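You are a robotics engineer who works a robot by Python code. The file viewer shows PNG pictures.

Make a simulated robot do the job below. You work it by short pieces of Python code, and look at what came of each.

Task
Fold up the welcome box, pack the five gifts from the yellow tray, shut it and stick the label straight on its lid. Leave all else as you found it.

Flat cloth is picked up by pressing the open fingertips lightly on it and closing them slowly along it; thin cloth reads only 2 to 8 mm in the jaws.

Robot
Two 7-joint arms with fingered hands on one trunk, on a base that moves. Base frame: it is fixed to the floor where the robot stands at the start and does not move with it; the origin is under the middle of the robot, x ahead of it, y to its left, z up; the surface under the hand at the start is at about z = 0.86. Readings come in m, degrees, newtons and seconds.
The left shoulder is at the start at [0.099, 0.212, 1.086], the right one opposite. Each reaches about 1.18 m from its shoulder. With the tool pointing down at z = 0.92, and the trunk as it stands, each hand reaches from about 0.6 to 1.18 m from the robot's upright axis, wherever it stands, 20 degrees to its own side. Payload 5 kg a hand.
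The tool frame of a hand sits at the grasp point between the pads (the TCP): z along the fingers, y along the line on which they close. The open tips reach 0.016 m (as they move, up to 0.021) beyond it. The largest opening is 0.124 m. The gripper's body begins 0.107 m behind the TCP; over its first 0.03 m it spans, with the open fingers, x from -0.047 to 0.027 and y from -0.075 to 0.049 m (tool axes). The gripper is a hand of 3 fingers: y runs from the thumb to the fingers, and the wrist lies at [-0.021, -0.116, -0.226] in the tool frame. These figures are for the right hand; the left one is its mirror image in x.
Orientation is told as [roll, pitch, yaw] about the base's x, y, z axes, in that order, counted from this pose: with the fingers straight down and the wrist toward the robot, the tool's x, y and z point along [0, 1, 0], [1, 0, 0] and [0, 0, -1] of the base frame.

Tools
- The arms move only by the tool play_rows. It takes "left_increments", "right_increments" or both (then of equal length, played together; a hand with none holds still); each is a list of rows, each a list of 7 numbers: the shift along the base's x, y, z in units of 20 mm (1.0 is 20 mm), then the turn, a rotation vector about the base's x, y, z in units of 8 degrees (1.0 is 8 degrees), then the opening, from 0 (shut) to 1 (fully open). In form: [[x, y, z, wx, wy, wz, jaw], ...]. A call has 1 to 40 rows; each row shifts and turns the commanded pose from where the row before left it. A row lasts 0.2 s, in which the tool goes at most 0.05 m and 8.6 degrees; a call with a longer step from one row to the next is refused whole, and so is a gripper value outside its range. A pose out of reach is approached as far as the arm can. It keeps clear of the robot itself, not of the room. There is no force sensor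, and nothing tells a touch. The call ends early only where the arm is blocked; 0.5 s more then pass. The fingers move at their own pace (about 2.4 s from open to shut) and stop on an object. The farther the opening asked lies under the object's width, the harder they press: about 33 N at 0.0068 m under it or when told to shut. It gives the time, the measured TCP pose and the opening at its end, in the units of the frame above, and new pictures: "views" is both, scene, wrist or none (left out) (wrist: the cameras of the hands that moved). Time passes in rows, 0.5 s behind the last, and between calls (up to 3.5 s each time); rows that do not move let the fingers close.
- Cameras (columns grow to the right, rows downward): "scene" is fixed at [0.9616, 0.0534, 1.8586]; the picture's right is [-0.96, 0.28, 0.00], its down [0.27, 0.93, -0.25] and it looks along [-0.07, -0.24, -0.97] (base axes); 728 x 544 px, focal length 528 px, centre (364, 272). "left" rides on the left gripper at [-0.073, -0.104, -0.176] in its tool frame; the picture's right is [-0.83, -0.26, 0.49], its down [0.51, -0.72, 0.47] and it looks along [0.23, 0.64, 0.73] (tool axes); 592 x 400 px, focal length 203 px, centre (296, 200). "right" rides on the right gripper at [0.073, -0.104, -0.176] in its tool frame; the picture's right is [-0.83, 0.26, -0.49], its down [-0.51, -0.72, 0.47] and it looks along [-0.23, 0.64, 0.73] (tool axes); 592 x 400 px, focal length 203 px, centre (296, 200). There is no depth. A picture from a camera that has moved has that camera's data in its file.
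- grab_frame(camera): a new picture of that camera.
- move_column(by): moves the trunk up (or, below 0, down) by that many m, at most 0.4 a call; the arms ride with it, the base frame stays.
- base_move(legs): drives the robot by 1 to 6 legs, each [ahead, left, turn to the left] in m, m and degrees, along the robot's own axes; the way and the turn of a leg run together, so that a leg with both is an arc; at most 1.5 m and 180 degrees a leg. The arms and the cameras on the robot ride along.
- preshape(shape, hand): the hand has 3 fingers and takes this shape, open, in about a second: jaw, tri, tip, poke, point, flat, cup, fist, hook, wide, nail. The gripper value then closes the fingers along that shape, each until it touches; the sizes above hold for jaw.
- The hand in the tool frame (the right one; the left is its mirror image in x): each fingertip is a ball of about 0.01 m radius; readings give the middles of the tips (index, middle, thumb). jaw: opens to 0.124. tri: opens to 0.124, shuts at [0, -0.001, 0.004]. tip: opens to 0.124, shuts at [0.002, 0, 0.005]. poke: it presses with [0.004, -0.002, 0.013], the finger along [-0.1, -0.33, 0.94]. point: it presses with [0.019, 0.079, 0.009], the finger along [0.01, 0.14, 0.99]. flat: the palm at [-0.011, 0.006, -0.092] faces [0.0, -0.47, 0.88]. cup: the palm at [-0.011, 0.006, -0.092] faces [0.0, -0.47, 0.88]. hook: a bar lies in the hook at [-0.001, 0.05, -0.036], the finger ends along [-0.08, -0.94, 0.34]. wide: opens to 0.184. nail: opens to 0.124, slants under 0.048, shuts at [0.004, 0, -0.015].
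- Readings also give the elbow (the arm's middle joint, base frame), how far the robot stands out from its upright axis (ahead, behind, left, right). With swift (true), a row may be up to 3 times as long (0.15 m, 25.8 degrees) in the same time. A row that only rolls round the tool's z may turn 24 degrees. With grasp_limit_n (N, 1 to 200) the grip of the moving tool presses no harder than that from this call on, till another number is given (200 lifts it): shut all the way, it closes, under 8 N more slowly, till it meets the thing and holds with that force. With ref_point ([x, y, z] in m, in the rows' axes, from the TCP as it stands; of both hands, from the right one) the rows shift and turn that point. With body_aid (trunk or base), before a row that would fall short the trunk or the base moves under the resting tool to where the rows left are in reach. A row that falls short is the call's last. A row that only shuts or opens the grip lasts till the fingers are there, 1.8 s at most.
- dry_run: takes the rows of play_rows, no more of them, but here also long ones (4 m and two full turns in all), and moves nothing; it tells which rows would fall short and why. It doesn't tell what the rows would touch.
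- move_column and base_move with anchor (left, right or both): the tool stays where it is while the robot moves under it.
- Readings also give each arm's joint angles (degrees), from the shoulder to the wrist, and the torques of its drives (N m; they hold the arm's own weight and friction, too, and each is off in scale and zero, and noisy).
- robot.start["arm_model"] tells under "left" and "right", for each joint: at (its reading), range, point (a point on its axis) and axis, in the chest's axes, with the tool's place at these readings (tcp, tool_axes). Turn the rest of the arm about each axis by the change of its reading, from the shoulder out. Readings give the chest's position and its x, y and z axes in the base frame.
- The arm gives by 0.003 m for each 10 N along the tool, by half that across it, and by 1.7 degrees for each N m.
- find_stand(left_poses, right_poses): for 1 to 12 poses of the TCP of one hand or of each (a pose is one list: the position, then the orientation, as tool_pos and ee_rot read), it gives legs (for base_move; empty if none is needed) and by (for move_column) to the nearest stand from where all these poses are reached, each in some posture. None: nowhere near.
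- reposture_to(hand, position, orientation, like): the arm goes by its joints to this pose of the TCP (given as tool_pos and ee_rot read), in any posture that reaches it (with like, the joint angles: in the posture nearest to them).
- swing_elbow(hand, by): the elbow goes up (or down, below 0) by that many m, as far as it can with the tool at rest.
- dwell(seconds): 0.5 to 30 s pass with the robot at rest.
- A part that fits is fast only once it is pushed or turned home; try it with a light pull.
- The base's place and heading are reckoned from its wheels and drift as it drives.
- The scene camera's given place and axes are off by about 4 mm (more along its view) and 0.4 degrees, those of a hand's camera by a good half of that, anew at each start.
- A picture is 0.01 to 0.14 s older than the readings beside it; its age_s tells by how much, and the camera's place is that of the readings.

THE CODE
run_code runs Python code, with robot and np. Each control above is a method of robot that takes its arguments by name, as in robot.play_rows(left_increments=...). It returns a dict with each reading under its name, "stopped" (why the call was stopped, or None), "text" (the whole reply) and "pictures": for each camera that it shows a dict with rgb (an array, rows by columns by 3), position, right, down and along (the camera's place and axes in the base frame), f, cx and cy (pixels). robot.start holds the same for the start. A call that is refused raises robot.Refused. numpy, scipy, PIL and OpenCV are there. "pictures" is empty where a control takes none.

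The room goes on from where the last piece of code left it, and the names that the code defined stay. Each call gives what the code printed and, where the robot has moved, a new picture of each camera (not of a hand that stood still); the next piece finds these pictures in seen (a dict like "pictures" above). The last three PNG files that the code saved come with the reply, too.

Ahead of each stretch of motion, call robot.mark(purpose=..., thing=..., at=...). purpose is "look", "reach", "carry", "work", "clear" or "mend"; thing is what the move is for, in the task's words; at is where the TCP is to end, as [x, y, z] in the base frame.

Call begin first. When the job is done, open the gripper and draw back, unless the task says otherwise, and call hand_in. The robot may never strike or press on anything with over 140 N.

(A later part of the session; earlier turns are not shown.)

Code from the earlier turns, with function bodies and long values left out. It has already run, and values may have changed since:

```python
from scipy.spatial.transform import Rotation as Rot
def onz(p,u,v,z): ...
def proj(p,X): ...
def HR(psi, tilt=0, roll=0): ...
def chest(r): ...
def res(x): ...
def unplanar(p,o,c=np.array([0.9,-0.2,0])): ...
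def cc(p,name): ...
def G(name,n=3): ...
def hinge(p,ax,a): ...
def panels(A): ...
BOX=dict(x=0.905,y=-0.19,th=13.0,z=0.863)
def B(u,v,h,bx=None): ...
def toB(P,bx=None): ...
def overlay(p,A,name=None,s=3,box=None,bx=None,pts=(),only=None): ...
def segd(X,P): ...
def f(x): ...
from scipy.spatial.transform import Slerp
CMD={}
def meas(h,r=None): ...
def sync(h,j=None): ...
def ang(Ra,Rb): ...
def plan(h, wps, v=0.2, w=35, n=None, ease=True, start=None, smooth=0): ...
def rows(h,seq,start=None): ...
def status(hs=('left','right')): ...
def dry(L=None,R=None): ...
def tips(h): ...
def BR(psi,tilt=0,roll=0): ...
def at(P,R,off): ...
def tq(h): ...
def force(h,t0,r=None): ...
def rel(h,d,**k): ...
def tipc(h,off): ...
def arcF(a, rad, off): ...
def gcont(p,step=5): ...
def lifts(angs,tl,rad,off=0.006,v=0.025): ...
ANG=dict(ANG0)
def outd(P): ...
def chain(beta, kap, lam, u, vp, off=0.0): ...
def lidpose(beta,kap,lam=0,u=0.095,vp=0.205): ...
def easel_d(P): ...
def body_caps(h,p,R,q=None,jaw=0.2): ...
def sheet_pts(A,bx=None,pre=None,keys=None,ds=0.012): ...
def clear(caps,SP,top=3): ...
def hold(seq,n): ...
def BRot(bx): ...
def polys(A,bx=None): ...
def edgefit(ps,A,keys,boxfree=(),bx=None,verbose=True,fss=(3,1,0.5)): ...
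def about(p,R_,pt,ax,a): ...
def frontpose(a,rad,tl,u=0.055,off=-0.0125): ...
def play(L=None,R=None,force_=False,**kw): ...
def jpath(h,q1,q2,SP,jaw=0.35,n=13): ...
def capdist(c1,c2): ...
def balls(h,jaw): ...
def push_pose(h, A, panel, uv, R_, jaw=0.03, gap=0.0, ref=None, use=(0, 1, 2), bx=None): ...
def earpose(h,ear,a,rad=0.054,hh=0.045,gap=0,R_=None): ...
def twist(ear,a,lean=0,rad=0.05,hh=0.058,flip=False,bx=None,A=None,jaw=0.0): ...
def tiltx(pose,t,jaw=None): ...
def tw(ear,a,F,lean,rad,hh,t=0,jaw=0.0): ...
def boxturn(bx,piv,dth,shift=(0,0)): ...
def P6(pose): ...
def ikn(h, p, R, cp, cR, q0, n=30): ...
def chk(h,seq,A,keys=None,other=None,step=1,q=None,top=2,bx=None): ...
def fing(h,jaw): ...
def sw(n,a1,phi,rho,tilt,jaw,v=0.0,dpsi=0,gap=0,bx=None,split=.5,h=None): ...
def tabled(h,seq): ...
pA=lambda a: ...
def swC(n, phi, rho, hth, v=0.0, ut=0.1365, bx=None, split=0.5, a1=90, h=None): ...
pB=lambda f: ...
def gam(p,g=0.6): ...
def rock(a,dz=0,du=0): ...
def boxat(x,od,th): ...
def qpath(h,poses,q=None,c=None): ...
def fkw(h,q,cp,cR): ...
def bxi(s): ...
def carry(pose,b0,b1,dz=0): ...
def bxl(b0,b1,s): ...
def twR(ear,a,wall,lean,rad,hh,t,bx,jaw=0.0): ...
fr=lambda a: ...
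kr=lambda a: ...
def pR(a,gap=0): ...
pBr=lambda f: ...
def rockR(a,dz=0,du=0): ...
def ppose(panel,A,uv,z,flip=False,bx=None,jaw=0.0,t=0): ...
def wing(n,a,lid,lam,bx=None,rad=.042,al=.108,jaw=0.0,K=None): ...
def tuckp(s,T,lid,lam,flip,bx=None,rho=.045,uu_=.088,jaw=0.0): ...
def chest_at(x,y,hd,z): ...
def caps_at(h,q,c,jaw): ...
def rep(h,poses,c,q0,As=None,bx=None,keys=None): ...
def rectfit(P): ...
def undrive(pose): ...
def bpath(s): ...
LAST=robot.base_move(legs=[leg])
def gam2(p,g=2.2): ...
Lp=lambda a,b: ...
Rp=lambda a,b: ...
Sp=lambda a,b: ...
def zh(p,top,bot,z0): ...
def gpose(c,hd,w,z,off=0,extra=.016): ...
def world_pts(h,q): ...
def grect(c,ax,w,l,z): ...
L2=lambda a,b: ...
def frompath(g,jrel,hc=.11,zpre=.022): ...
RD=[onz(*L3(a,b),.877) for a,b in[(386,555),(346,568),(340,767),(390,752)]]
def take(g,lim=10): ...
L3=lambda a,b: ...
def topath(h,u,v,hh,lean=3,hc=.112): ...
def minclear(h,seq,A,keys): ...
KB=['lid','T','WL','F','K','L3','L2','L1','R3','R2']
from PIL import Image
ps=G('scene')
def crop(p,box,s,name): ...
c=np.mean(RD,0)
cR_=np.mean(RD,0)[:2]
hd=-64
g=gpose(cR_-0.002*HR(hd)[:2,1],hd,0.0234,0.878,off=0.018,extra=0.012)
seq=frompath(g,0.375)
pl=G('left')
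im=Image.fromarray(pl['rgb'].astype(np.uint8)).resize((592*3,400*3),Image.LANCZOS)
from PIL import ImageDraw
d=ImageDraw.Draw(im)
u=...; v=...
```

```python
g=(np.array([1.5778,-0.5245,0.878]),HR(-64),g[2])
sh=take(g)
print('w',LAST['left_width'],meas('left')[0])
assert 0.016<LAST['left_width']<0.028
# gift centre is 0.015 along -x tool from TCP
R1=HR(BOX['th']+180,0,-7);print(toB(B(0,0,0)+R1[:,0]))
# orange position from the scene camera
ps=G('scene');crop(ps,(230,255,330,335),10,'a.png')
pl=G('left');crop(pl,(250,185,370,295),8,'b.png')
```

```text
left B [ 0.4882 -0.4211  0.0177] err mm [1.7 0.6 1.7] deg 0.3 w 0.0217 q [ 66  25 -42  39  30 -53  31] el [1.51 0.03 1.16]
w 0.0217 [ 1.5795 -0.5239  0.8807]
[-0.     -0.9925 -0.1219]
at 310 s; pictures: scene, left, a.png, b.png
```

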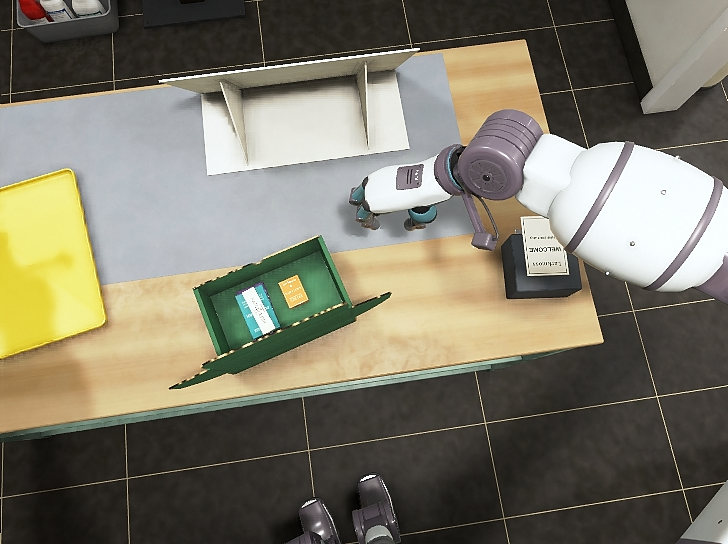

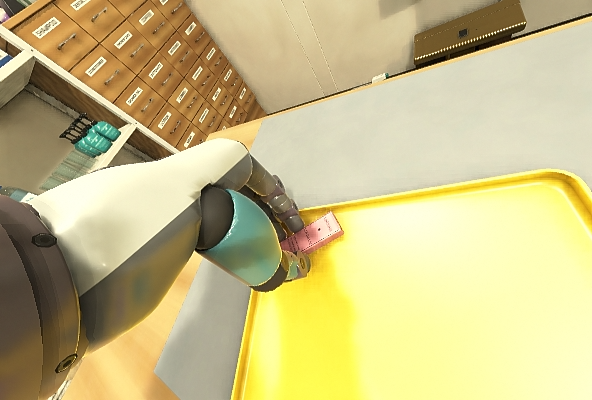

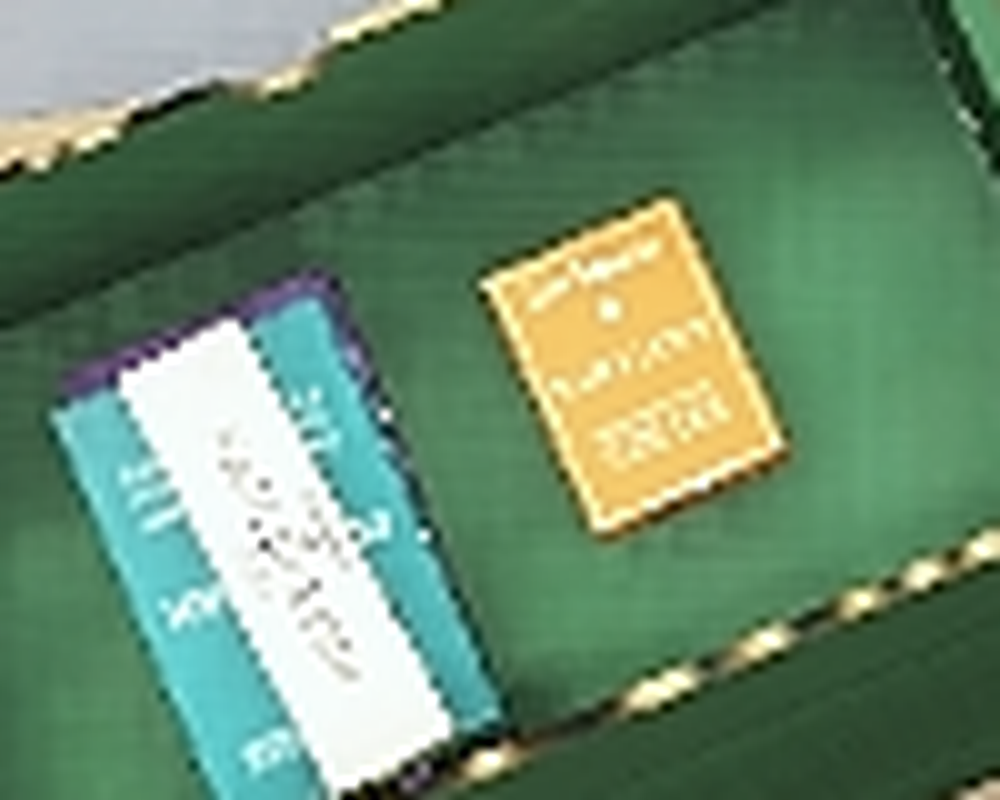

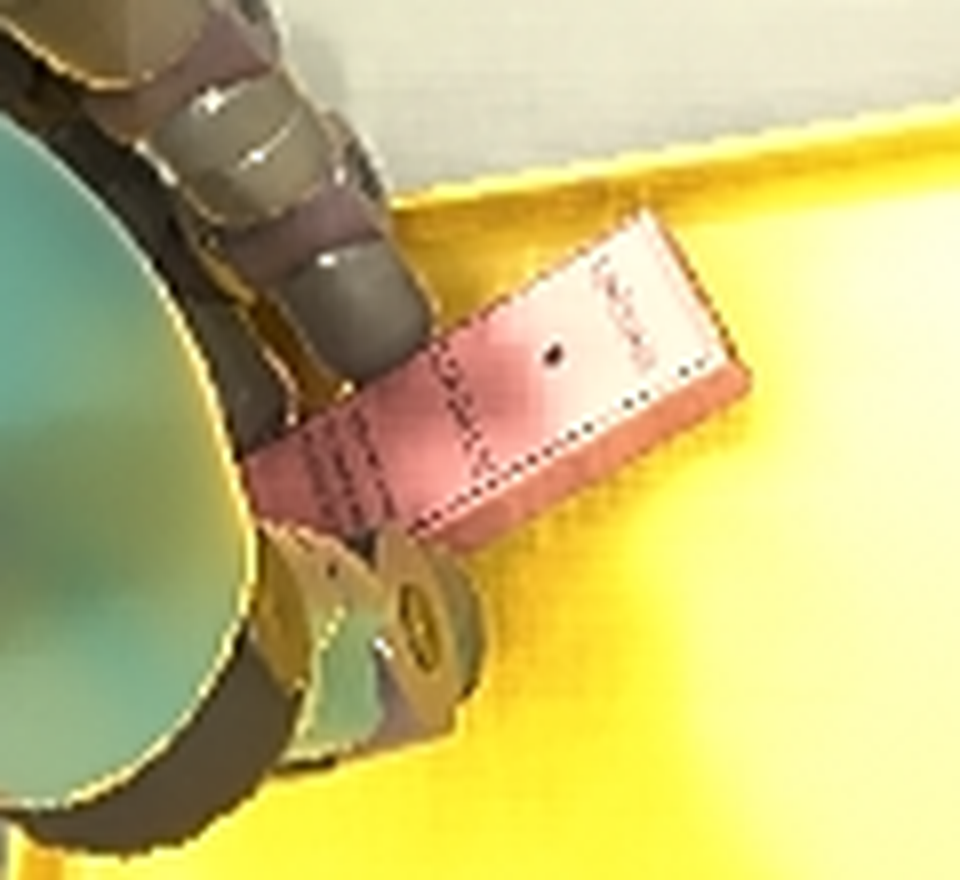

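```python
oc=[toB(onz(ps,230+(u-4.5)/10,255+(v-4.5)/10,0.877)) for u,v in [(482,278),(672,195),(785,443),(598,537)]]
oc=np.array(oc);print(oc.round(4),oc.mean(0))
u0,v0=oc.mean(0)[:2]
assert abs(u0+.04)<.012 and abs(v0+.015)<.015
wp=topath('left',u0,max(v0-0.008,-0.024),0.031,7)
c_=CMD['left']
wp=[(c_[0]+[0,0.002,0.03],c_[1])]+wp
seq=plan('left',wp,v=.23,w=38,smooth=1)
mc=minclear('left',seq,ANG,KB);print(len(seq),mc,toB(seq[-1][0]))
assert mc[0][0]>0.002
robot.mark(purpose='carry',thing='last gift (red pack) into the welcome box',at=seq[-1][0].tolist())
r=play(seq)
pl=G('left');crop(pl,(230,170,430,330),6,'b.png')
```

```text
[[-0.0151 -0.047   0.014 ]
 [-0.0546 -0.0475  0.014 ]
 [-0.0559  0.0062  0.014 ]
 [-0.0166  0.0087  0.014 ]] [-0.0356 -0.0199  0.014 ]
23 [(0.018, 'fore', 'WL', 22), (0.02, 'fore', 'WL', 21), (0.022, 'mid1', 'F', 20)] [-0.0356 -0.024   0.031 ]
left B [-0.0348 -0.0237  0.0319] err mm [0.7 0.4 0.9] deg 0.4 w 0.0197 q [ 52  19 -58  91  72 -73 -32] el [1.45 0.07 1.06]
at 316 s; pictures: scene, left, b.png
```

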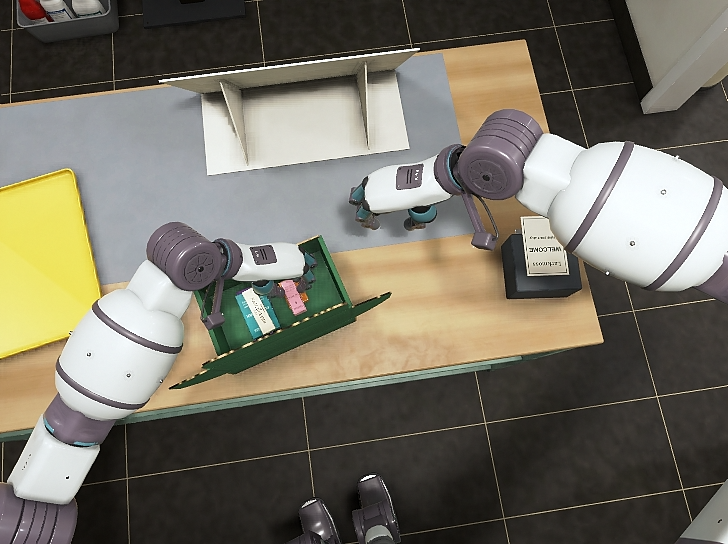

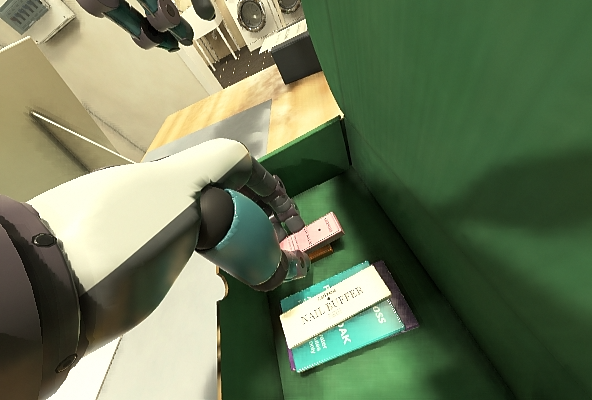

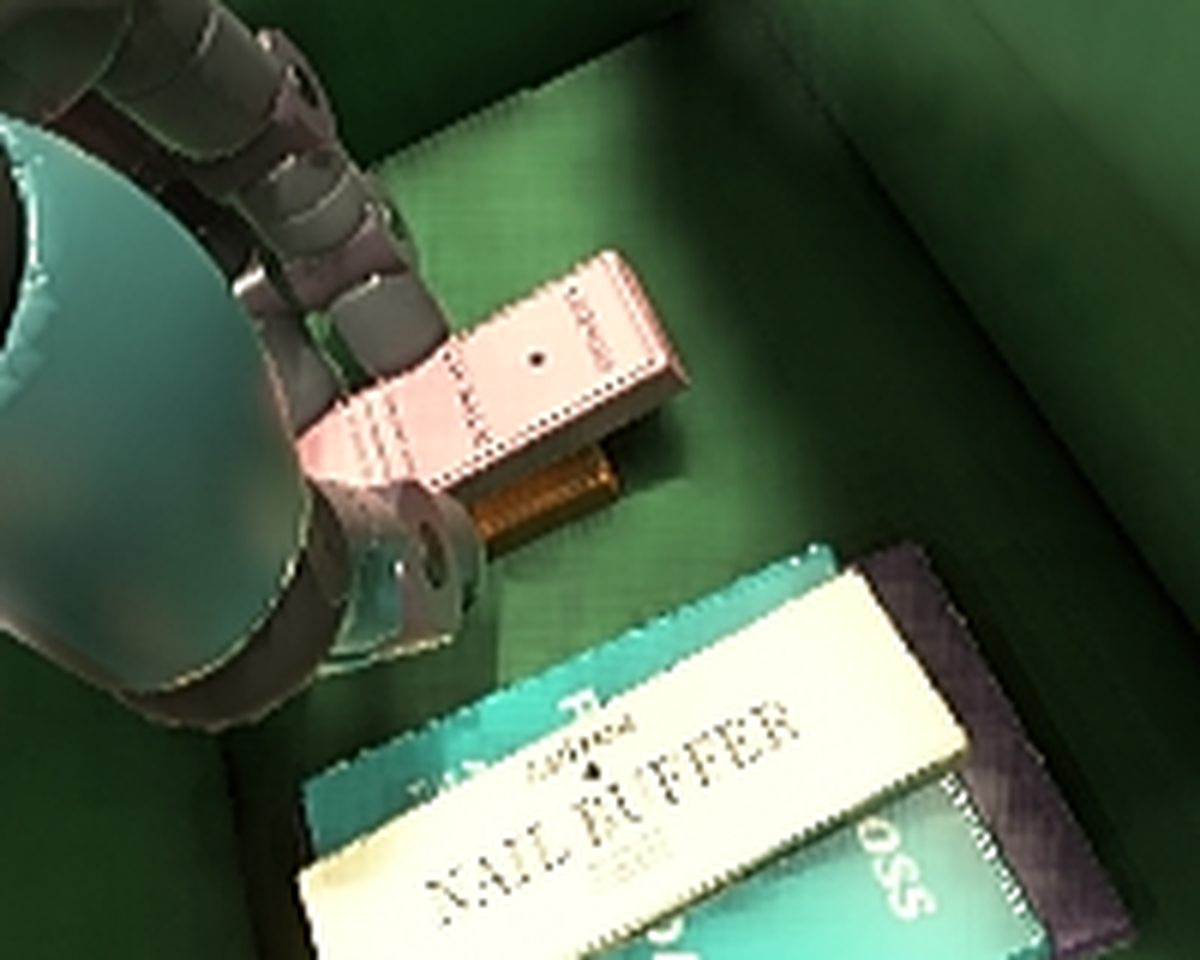

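```python
c=chest(LAST)
for h,n in(('left','L'),('right','R')):
    q0=LAST[h+'_joint angles']
    for lam0 in (15,22,30):
        print(h,lam0)
        st=[(0,-.5,lam0),(35,-.5,lam0),(70,-.5,lam0),(100,0,lam0),(100,20,lam0*.7),(100,35,lam0*.4),(100,48,lam0*.2)]
        poses=[wing(n,a,l,lm) for a,l,lm in st]
        As=[dict(ANG,lid=l,WL=a,WR=a) for a,l,lm in st]
        pre=(poses[0][0]-poses[0][1][:,2]*.05,poses[0][1],.3)
        rep(h,[pre]+poses,c,q0,[As[0]]+As,keys=['lid','T','F','K','L2','R2'])
print(robot.start['arm_model']['left'])
```

```text
left 15
   l [39, 37, -36, 144, 34, -103, 67] 0.017 [(0.062, 'hand', 'T')] low 0.122 eas 0.4
   l [36, 40, -44, 144, 24, -96, 71] 0.009 [(0.04, 'hand', 'T')] low 0.119 eas 0.42
   l [41, 48, -42, 136, 51, -73, 37] 0.0 [(0.041, 'hand', 'T')] low 0.176 eas 0.39
   l [50, 42, -45, 121, 78, -76, -3] 0.0 [(0.044, 'hand', 'T')] low 0.185 eas 0.35
   l [57, 34, -50, 110, 92, -89, -30] 0.0 [(0.031, 'hand', 'T')] low 0.192 eas 0.32
   l [58, 28, -50, 93, 101, -95, -33] 0.0 [(0.025, 'hand', 'T')] low 0.183 eas 0.23
   l [58, 24, -50, 81, 106, -99, -35] 0.0 [(0.017, 'hand', 'T')] low 0.163 eas 0.19
   l [59, 20, -51, 69, 110, -104, -37] 0.0 [(0.01, 'hand', 'T')] low 0.138 eas 0.16
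left 22
   l [32, 40, -29, 144, 38, -93, 66] 0.018 [(0.076, 'hand', 'T')] low 0.113 eas 0.4
   l [27, 40, -35, 144, 27, -88, 68] 0.009 [(0.051, 'hand', 'T')] low 0.095 eas 0.42
   l [35, 46, -35, 133, 57, -72, 33] 0.0 [(0.054, 'hand', 'T')] low 0.149 eas 0.38
   l [46, 39, -40, 118, 83, -80, -4] 0.0 [(0.044, 'hand', 'T')] low 0.158 eas 0.35
   l [55, 30, -46, 105, 94, -95, -28] 0.0 [(0.046, 'hand', 'T')] low 0.172 eas 0.29
   l [56, 25, -46, 90, 101, -100, -31] 0.0 [(0.031, 'hand', 'T')] low 0.167 eas 0.22
   l [57, 22, -46, 78, 105, -103, -34] 0.0 [(0.026, 'hand', 'T')] low 0.167 eas 0.18
   l [57, 18, -47, 67, 108, -107, -35] 0.0 [(0.017, 'hand', 'T')] low 0.132 eas 0.17
left 30
   l [21, 41, -19, 144, 41, -83, 63] 0.016 [(0.098, 'hand', 'T')] low 0.093 eas 0.41
   l [17, 38, -25, 144, 29, -80, 63] 0.007 [(0.065, 'hand', 'lid')] low 0.068 eas 0.43
   l [29, 42, -26, 130, 64, -72, 28] 0.0 [(0.069, 'hand', 'T')] low 0.115 eas 0.38
   l [43, 34, -34, 113, 86, -86, -5] 0.0 [(0.062, 'hand', 'T')] low 0.128 eas 0.34
   l [53, 25, -42, 100, 95, -102, -26] 0.0 [(0.055, 'hand', 'T')] low 0.15 eas 0.26
   l [54, 21, -42, 86, 101, -106, -29] 0.0 [(0.036, 'hand', 'T')] low 0.148 eas 0.2
   l [55, 19, -42, 76, 103, -108, -32] 0.0 [(0.027, 'hand', 'T')] low 0.151 eas 0.17
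   l [55, 16, -42, 66, 105, -110, -34] 0.0 [(0.02, 'hand', 'T')] low 0.131 eas 0.17
right 15
   r [81, 88, -85, 144, 49, -51, 72] 0.0 [(0.061, 'hand', 'T')] low 0.26 eas 0.32
   r [77, 85, -88, 142, 39, -50, 77] 0.0 [(0.05, 'hand', 'T')] low 0.216 eas 0.33
   r [81, 81, -88, 129, 83, -39, 14] 0.0 [(0.04, 'hand', 'T')] low 0.212 eas 0.3
   r [81, 70, -84, 116, 111, -56, -33] 0.0 [(0.036, 'hand', 'T')] low 0.211 eas 0.25
   r [83, 59, -83, 108, 117, -74, -56] 0.0 [(0.034, 'hand', 'T')] low 0.217 eas 0.21
   r [82, 50, -85, 90, 127, -86, -57] 0.0 [(0.027, 'hand', 'T')] low 0.192 eas 0.1
   r [80, 43, -86, 77, 132, -93, -58] 0.0 [(0.022, 'hand', 'T')] low 0.164 eas 0.04
   r [78, 37, -87, 65, 136, -101, -58] 0.0 [(0.013, 'hand', 'T')] low 0.139 eas 0.01
right 22
   r [81, 91, -87, 141, 53, -41, 69] 0.0 [(0.077, 'hand', 'T')] low 0.257 eas 0.31
   r [77, 87, -90, 140, 41, -40, 77] 0.0 [(0.054, 'hand', 'T')] low 0.211 eas 0.33
   r [81, 81, -88, 125, 96, -37, 5] 0.0 [(0.058, 'hand', 'T')] low 0.217 eas 0.29
   r [81, 68, -84, 112, 117, -59, -34] 0.0 [(0.048, 'hand', 'T')] low 0.212 eas 0.22
   r [83, 56, -84, 103, 121, -79, -54] 0.0 [(0.045, 'hand', 'T')] low 0.211 eas 0.18
   r [82, 48, -85, 87, 129, -89, -56] 0.0 [(0.034, 'hand', 'T')] low 0.195 eas 0.09
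   r [80, 42, -86, 75, 133, -96, -57] 0.0 [(0.023, 'hand', 'T')] low 0.167 eas 0.03
   r [77, 36, -87, 63, 137, -103, -58] 0.0 [(0.018, 'hand', 'T')] low 0.131 eas 0.01
right 30
   r [81, 94, -90, 138, 60, -30, 64] 0.0 [(0.094, 'hand', 'T')] low 0.252 eas 0.31
   r [77, 89, -93, 138, 45, -29, 76] 0.0 [(0.057, 'hand', 'T')] low 0.203 eas 0.33
   r [79, 80, -88, 121, 110, -37, -5] 0.0 [(0.062, 'hand', 'T')] low 0.204 eas 0.28
   r [81, 65, -84, 107, 124, -64, -35] 0.0 [(0.06, 'hand', 'T')] low 0.215 eas 0.19
   r [84, 53, -86, 98, 125, -84, -52] 0.0 [(0.057, 'hand', 'T')] low 0.208 eas 0.15
   r [82, 45, -86, 83, 131, -93, -54] 0.0 [(0.044, 'hand', 'T')] low 0.191 eas 0.07
   r [80, 40, -87, 73, 134, -98, -57] 0.0 [(0.027, 'hand', 'T')] low 0.162 eas 0.02
   r [77, 35, -88, 62, 137, -104, -58] 0.0 [(0.022, 'hand', 'T')] low 0.125 eas 0.02
{'at': [101.56, 43.19, -35.36, 127.84, 57.83, -115.17, 56.32], 'range': [[-66.0, 170.0], [-23.0, 147.0], [-147.0, 147.0], [2.0, 144.0], [-164.0, 164.0], [-115.0, 115.0], [-172.0, 172.0]], 'point': [[0.02, 0.1279, 0.0], [0.02, 0.2117, 0.0], [0.1225, 0.3099, 0.021], [0.3698, 0.524, 0.1014], [0.3581, 0.4277, 0.2103], [0.2798, 0.2016, 0.3917], [0.3324, 0.2016, 0.3757]], 'axis': [[0.0, -1.0, 0.0], [-0.2003, 0.0, 0.9797], [-0.7143, -0.6844, -0.1461], [0.6628, -0.5946, -0.4551], [0.2609, 0.753, -0.6041], [-0.2412, -0.555, -0.7961], [-0.9569, -0.0004, 0.2903]], 'slides': [False, False, False, False, False, False, False], 'tcp': [0.5063, 0.1803, 0.2778], 'tool_axes': [[-0.0006, 1.0, -0.0004], [0.8077, 0.0007, 0.5895], [0.5895, 0.0, -0.8077]]}
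at 316 s; pictures: none, as the robot has not moved
```

```python
def wingt(n,a,lid,lam,t=0,jaw=0.0,bx=None,**k): return tiltx(wing(n,a,lid,lam,bx=bx,**k),t,jaw)
c_=CMD['left'];u,v,h_=toB(c_[0])
gL=wingt('L',0,-.5,22,-10,.3);gR=wingt('R',0,-.5,18,-4,.3)
preL=(gL[0]-gL[1][:,2]*.045,gL[1],.3);preR=(gR[0]-gR[1][:,2]*.045,gR[1],.3)
sl=Slerp([0,1],Rot.from_matrix([c_[1],preL[1]]))
s0=[[c_[0]+[0,0,-.003],c_[1],0.0],[c_[0]+[0,0,-.003],c_[1],.27]]
wp=[(B(u,v,.07),c_[1],.27),(B(u+.01,v-.005,.115),c_[1],.27),(B(.10,-.03,.19),sl(.25).as_matrix(),.3),(B(.168,.03,.25),sl(.8).as_matrix(),.3),preL]
seqL=s0+plan('left',wp,v=.2,w=38,smooth=1,start=s0[-1])
print(toB(preL[0]),toB(preR[0]),len(seqL))
KA=['lid','T','WL','WR','F','K','L3','L2','L1','R3','R2']
chk('left',seqL,ANG,KA,step=2)
c2=CMD['right'];sr=Slerp([0,1],Rot.from_matrix([c2[1],preR[1]]))
seqR=plan('right',[(B(-.185,.04,.25),sr(.7).as_matrix(),.3),preR],v=.15,w=35,smooth=1)
chk('right',seqR,ANG,KA,step=2)
seqR=[list(c2)]*(len(seqL)-len(seqR))+seqR
print(dry(seqL,seqR))
```

```text
[0.1711 0.0862 0.2322] [-0.1681  0.0914  0.2336] 19
0 [-0.036 -0.024  0.028] [ 52  19 -58  90  72 -73 -32] 0.0 [(0.016, 'fore', 'WL'), (0.019, 'mid1', 'F')] (0.132, 'hand', 'idx1') low 0.051 eas 0.24
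2 [-0.036 -0.024  0.042] [ 53  19 -57  91  72 -73 -31] 0.0 [(0.019, 'idx1', 'R2'), (0.019, 'idx1', 'R3')] (0.123, 'hand', 'idx1') low 0.065 eas 0.24
4 [-0.023 -0.027  0.101] [ 56  20 -56  95  75 -77 -28] 0.0 [(0.045, 'cam', 'T'), (0.051, 'mid1', 'F')] (0.106, 'hand', 'idx1') low 0.124 eas 0.25
6 [ 0.032 -0.029  0.149] [ 55  27 -51 102  75 -78 -18] 0.0 [(0.057, 'cam', 'T'), (0.076, 'bracket', 'T')] (0.153, 'idx1', 'idx1') low 0.163 eas 0.27
8 [ 0.093 -0.028  0.186] [ 53  34 -46 109  75 -78  -7] 0.0 [(0.093, 'thumb1', 'WL'), (0.097, 'cam', 'T')] (0.21, 'idx1', 'idx1') low 0.174 eas 0.28
10 [ 0.12  -0.012  0.208] [ 50  38 -42 117  71 -77  10] 0.0 [(0.075, 'thumb1', 'WL'), (0.084, 'thumb1', 'lid')] (0.243, 'idx1', 'idx1') low 0.175 eas 0.29
12 [0.141 0.006 0.226] [ 47  42 -38 124  64 -78  27] 0.0 [(0.066, 'thumb1', 'WL'), (0.077, 'thumb1', 'T')] (0.275, 'idx1', 'idx1') low 0.175 eas 0.32
14 [0.161 0.026 0.243] [ 45  44 -35 131  58 -82  44] 0.0 [(0.069, 'thumb1', 'WL'), (0.074, 'thumb1', 'T')] (0.308, 'idx1', 'idx1') low 0.175 eas 0.35
16 [0.17  0.062 0.24 ] [ 40  45 -34 139  50 -88  62] 0.0 [(0.061, 'thumb1', 'WL'), (0.067, 'thumb1', 'T')] (0.331, 'idx1', 'idx1') low 0.163 eas 0.39
18 [0.171 0.086 0.232] [ 37  45 -34 143  45 -92  71] 0.0 [(0.06, 'thumb1', 'WL'), (0.067, 'idx1', 'WL')] (0.342, 'idx1', 'idx1') low 0.152 eas 0.41
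0 [-0.231 -0.012  0.2  ] [ 84  76 -85 113  99 -49 -27] 0.0 [(0.105, 'thumb1', 'WR'), (0.115, 'idx1', 'WR')] (0.13, 'idx1', 'hand') low 0.225 eas 0.22
2 [-0.218  0.002  0.213] [ 85  78 -86 118  94 -46 -10] 0.0 [(0.088, 'thumb1', 'WR'), (0.114, 'idx1', 'WR')] (0.136, 'idx1', 'hand') low 0.237 eas 0.23
4 [-0.203  0.02   0.23 ] [ 85  81 -85 124  85 -45  11] 0.0 [(0.074, 'thumb1', 'WR'), (0.112, 'hand', 'T')] (0.147, 'idx1', 'hand') low 0.253 eas 0.25
6 [-0.187  0.04   0.245] [ 85  83 -85 130  75 -46  33] 0.0 [(0.07, 'thumb1', 'WR'), (0.087, 'thumb1', 'T')] (0.157, 'idx1', 'hand') low 0.268 eas 0.27
8 [-0.175  0.072  0.24 ] [ 84  86 -85 137  63 -47  56] 0.0 [(0.061, 'thumb1', 'WR'), (0.068, 'thumb1', 'T')] (0.159, 'idx1', 'hand') low 0.26 eas 0.3
10 [-0.168  0.091  0.234] [ 83  87 -86 140  57 -49  66] 0.0 [(0.062, 'thumb1', 'WR'), (0.065, 'idx1', 'WR')] (0.161, 'idx1', 'hand') low 0.252 eas 0.32
every row is in reach
left fingertips at the last pose, as now bent (base frame): [[1.195, -0.077, 1.093], [1.218, -0.076, 1.084], [1.202, -0.037, 1.094]]
right fingertips at the last pose, as now bent (base frame): [[0.88, -0.121, 1.095], [0.858, -0.126, 1.087], [0.863, -0.066, 1.094]]
at 316 s; pictures: scene
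```

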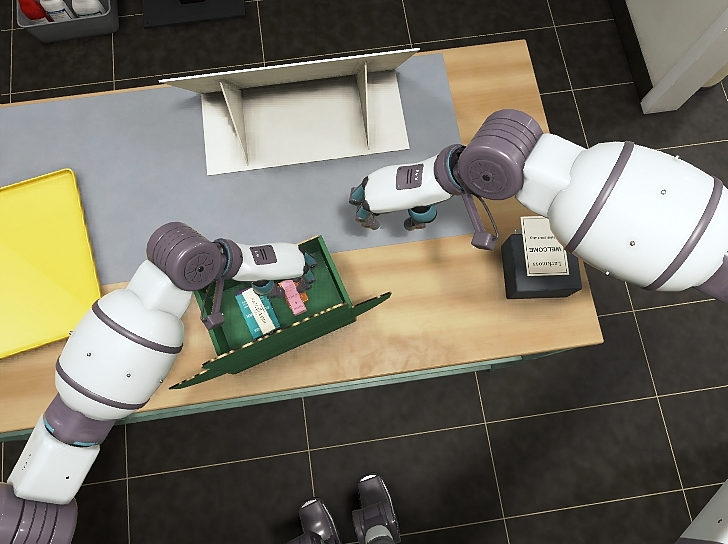

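```python
robot.mark(purpose='reach',thing="the lid's two side wings of the welcome box",at=gL[0].tolist())
r=play(seqL,seqR,grasp_limit_n=200)
ps=G('scene');pl=G('left');pr=G('right')
overlay(ps,ANG,'a.png',s=5,box=(150,210,410,410))
overlay(pl,ANG,'b.png',s=3,only=['lid','T','WL','WR'])
overlay(pr,ANG,'c.png',s=3,only=['lid','T','WL','WR'])
```

```text
left B [0.1721 0.0865 0.2338] err mm [0.9 0.4 1.6] deg 0.1 w 0.0351 q [ 38  46 -35 143  46 -90  72] el [1.65 0.23 1.09]
right B [-0.1677  0.092   0.2341] err mm [0.3 0.6 0.5] deg 0.3 w 0.0386 q [ 80  87 -84 140  57 -49  67] el [0.4  0.27 1.36]
at 321 s; pictures: scene, right, left, a.png, b.png, c.png
```

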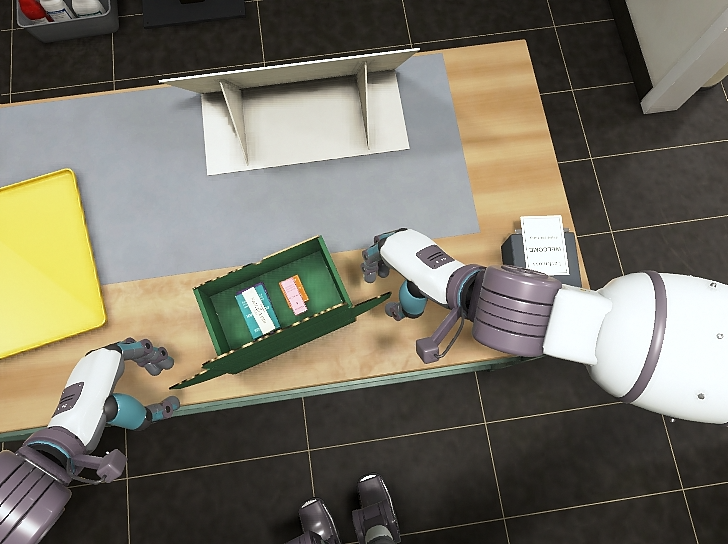

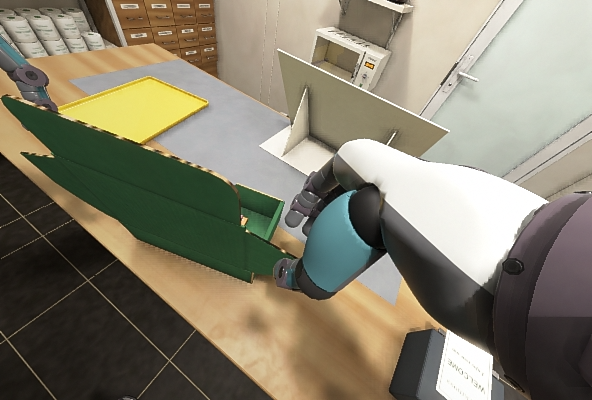

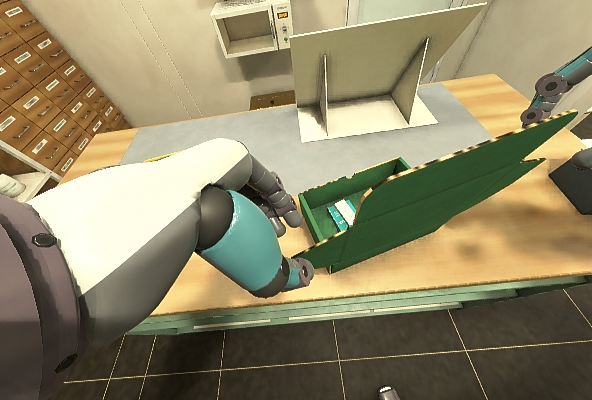

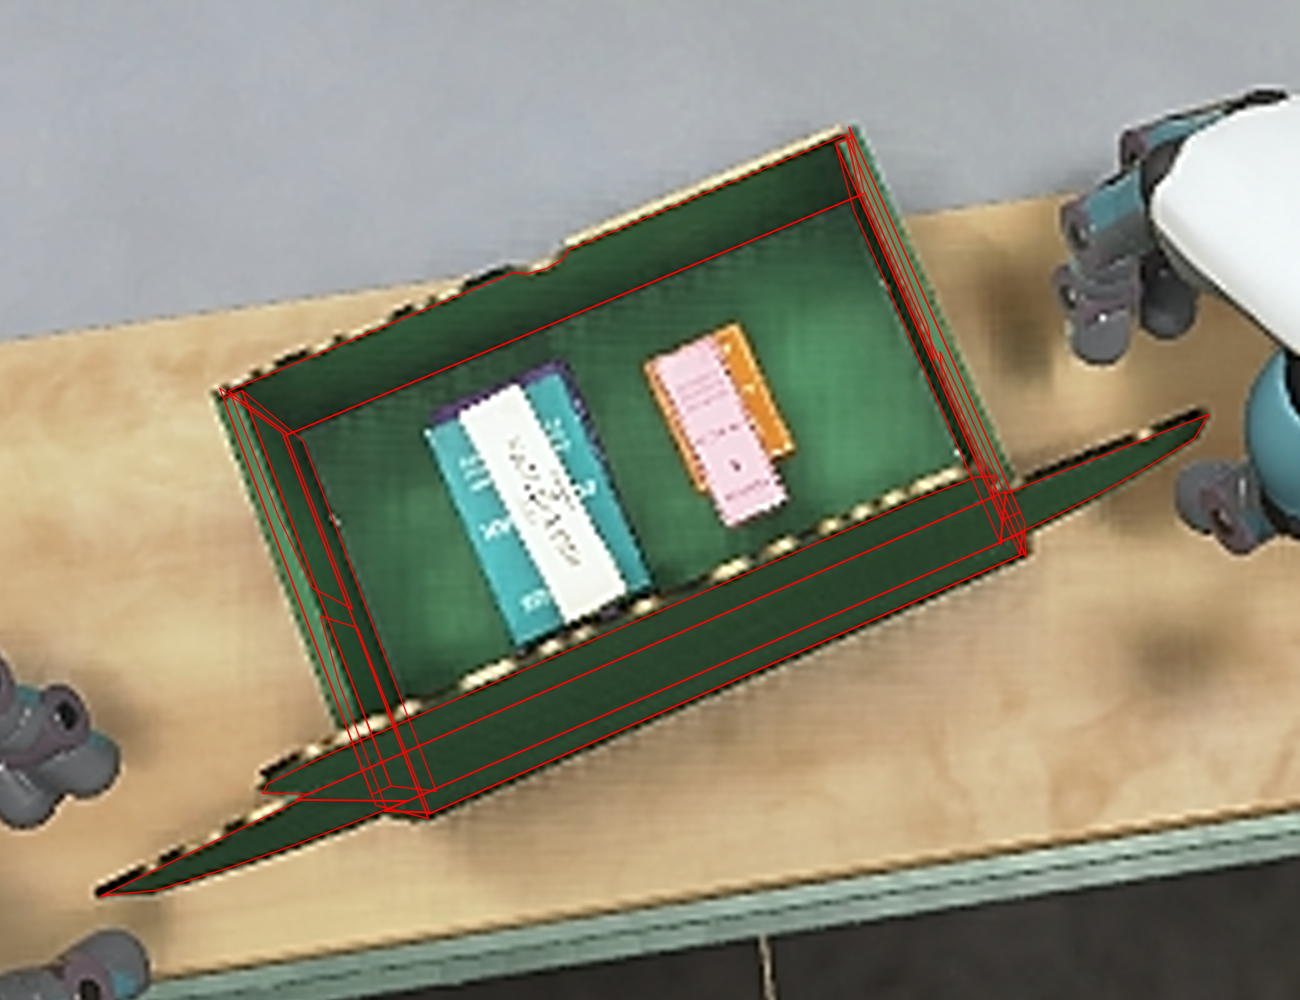

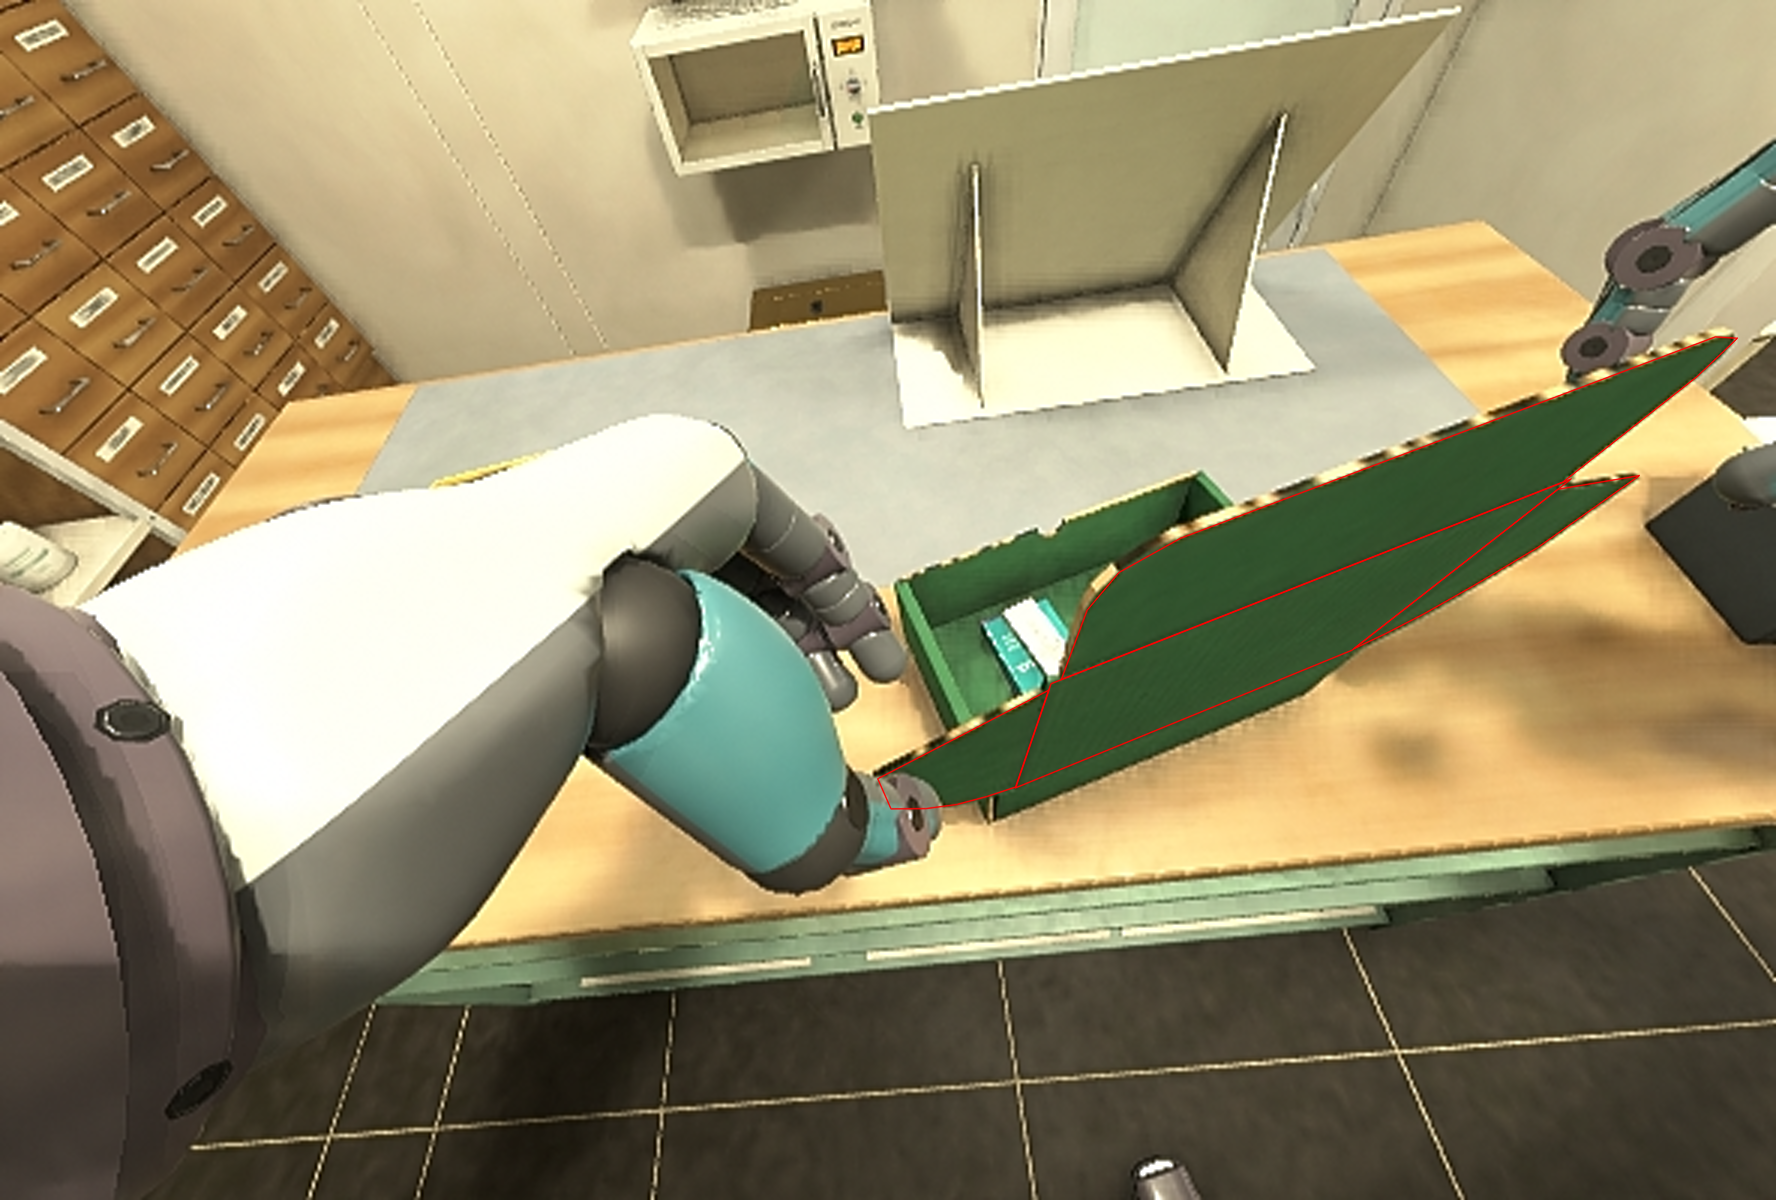

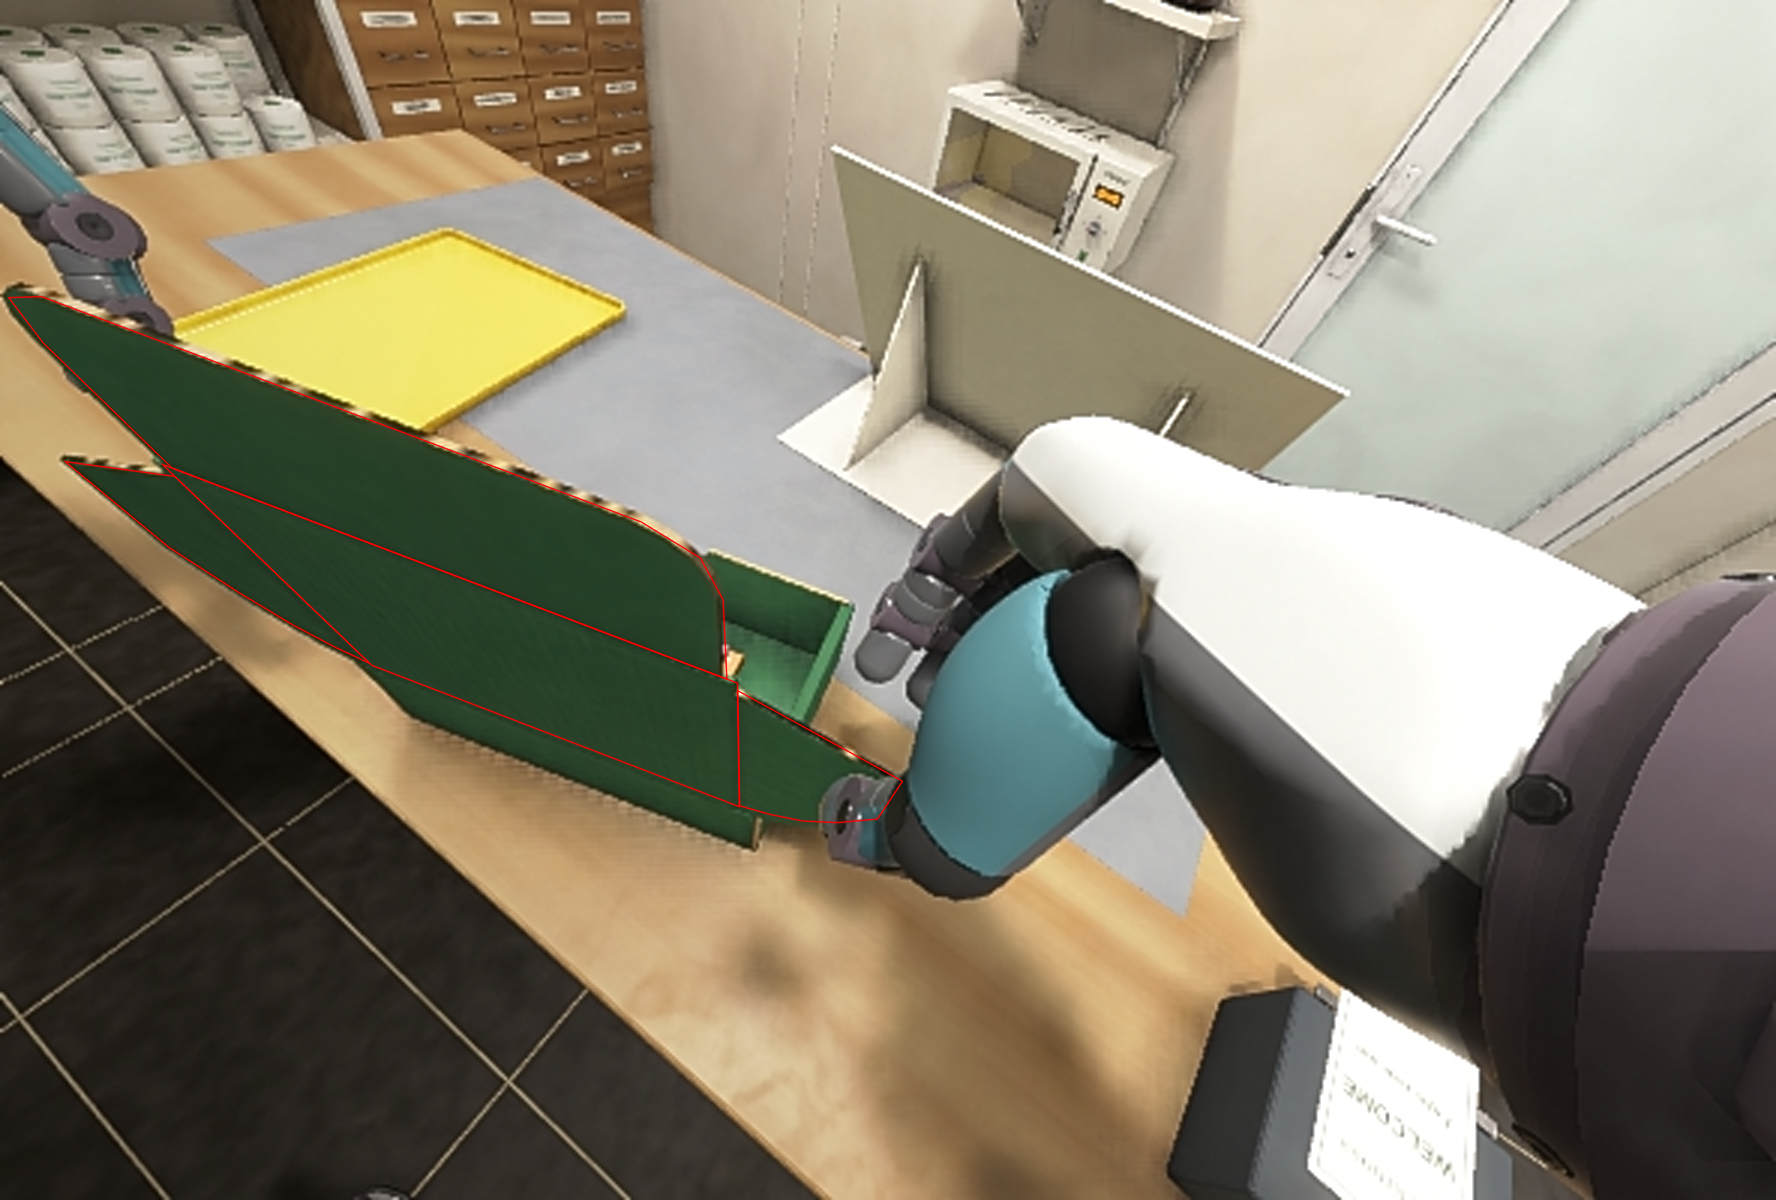

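```python
L0=0.5
gL=wingt('L',0,L0,22,-10,.2);gR=wingt('R',0,L0,18,-4,.2)
sL=plan('left',[gL],v=.07,n=5);sR=plan('right',[gR],v=.07,n=5)
sL+=[[gL[0],gL[1],0.0]]*2;sR+=[[gR[0],gR[1],0.0]]*2
print(dry(sL,sR).split('\n')[0])
def ease(n): 
    t=np.arange(1,n+1)/n;a=.15;v=1/(1-a)
    return np.where(t<a,v*t*t/2/a,np.where(t>1-a,1-v*(1-t)**2/2/a,v*(t-a/2)))
r=play(sL,sR)
print(LAST['left_width'],LAST['right_width'])
assert LAST['left_width']<.006 and LAST['right_width']<.006
AW=104
tL=[list(wingt('L',AW*s,L0,22-4*s,-10*(1-s))) for s in ease(17)];tR=[list(wingt('R',AW*s,L0,18,-4*(1-s))) for s in ease(17)]
robot.mark(purpose='work',thing="fold the lid's side wings of the welcome box inward",at=tL[-1][0].tolist())
r=play(tL,tR)
ps=G('scene');pl=G('left');pr=G('right')
A1=dict(ANG,lid=L0,WL=AW,WR=AW)
overlay(ps,A1,'a.png',s=5,box=(150,210,410,410),only=['lid','T','WL','WR','F','L2','R2'])
overlay(pl,A1,'b.png',s=3,only=['lid','T','WL','WR','L2'])
overlay(pr,A1,'c.png',s=3,only=['lid','T','WL','WR','R2'])
```

```text
every row is in reach
left B [0.1564 0.0898 0.1906] err mm [ 1.9  0.7 -0.2] deg 0.2 w 0.0005 q [ 35  45 -39 141  40 -88  72] el [1.63 0.24 1.07]
right B [-0.1538  0.088   0.1915] err mm [ 0.7 -1.7  0.5] deg 0.3 w 0.0002 q [ 76  84 -86 139  50 -48  71] el [0.41 0.24 1.35]
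0.0005 0.0002
left B [0.1037 0.047  0.1938] err mm [1.6 1.  0.7] deg 0.5 w 0.0 q [ 58  31 -50 106  95 -93 -32] el [1.55 0.08 1.12]
right B [-0.1013  0.0463  0.1936] err mm [0.6 0.1 0.5] deg 0.2 w 0.0002 q [ 84  56 -85 104 120 -79 -58] el [0.53 0.04 1.31]
at 328 s; pictures: scene, right, left, a.png, b.png, c.png
```

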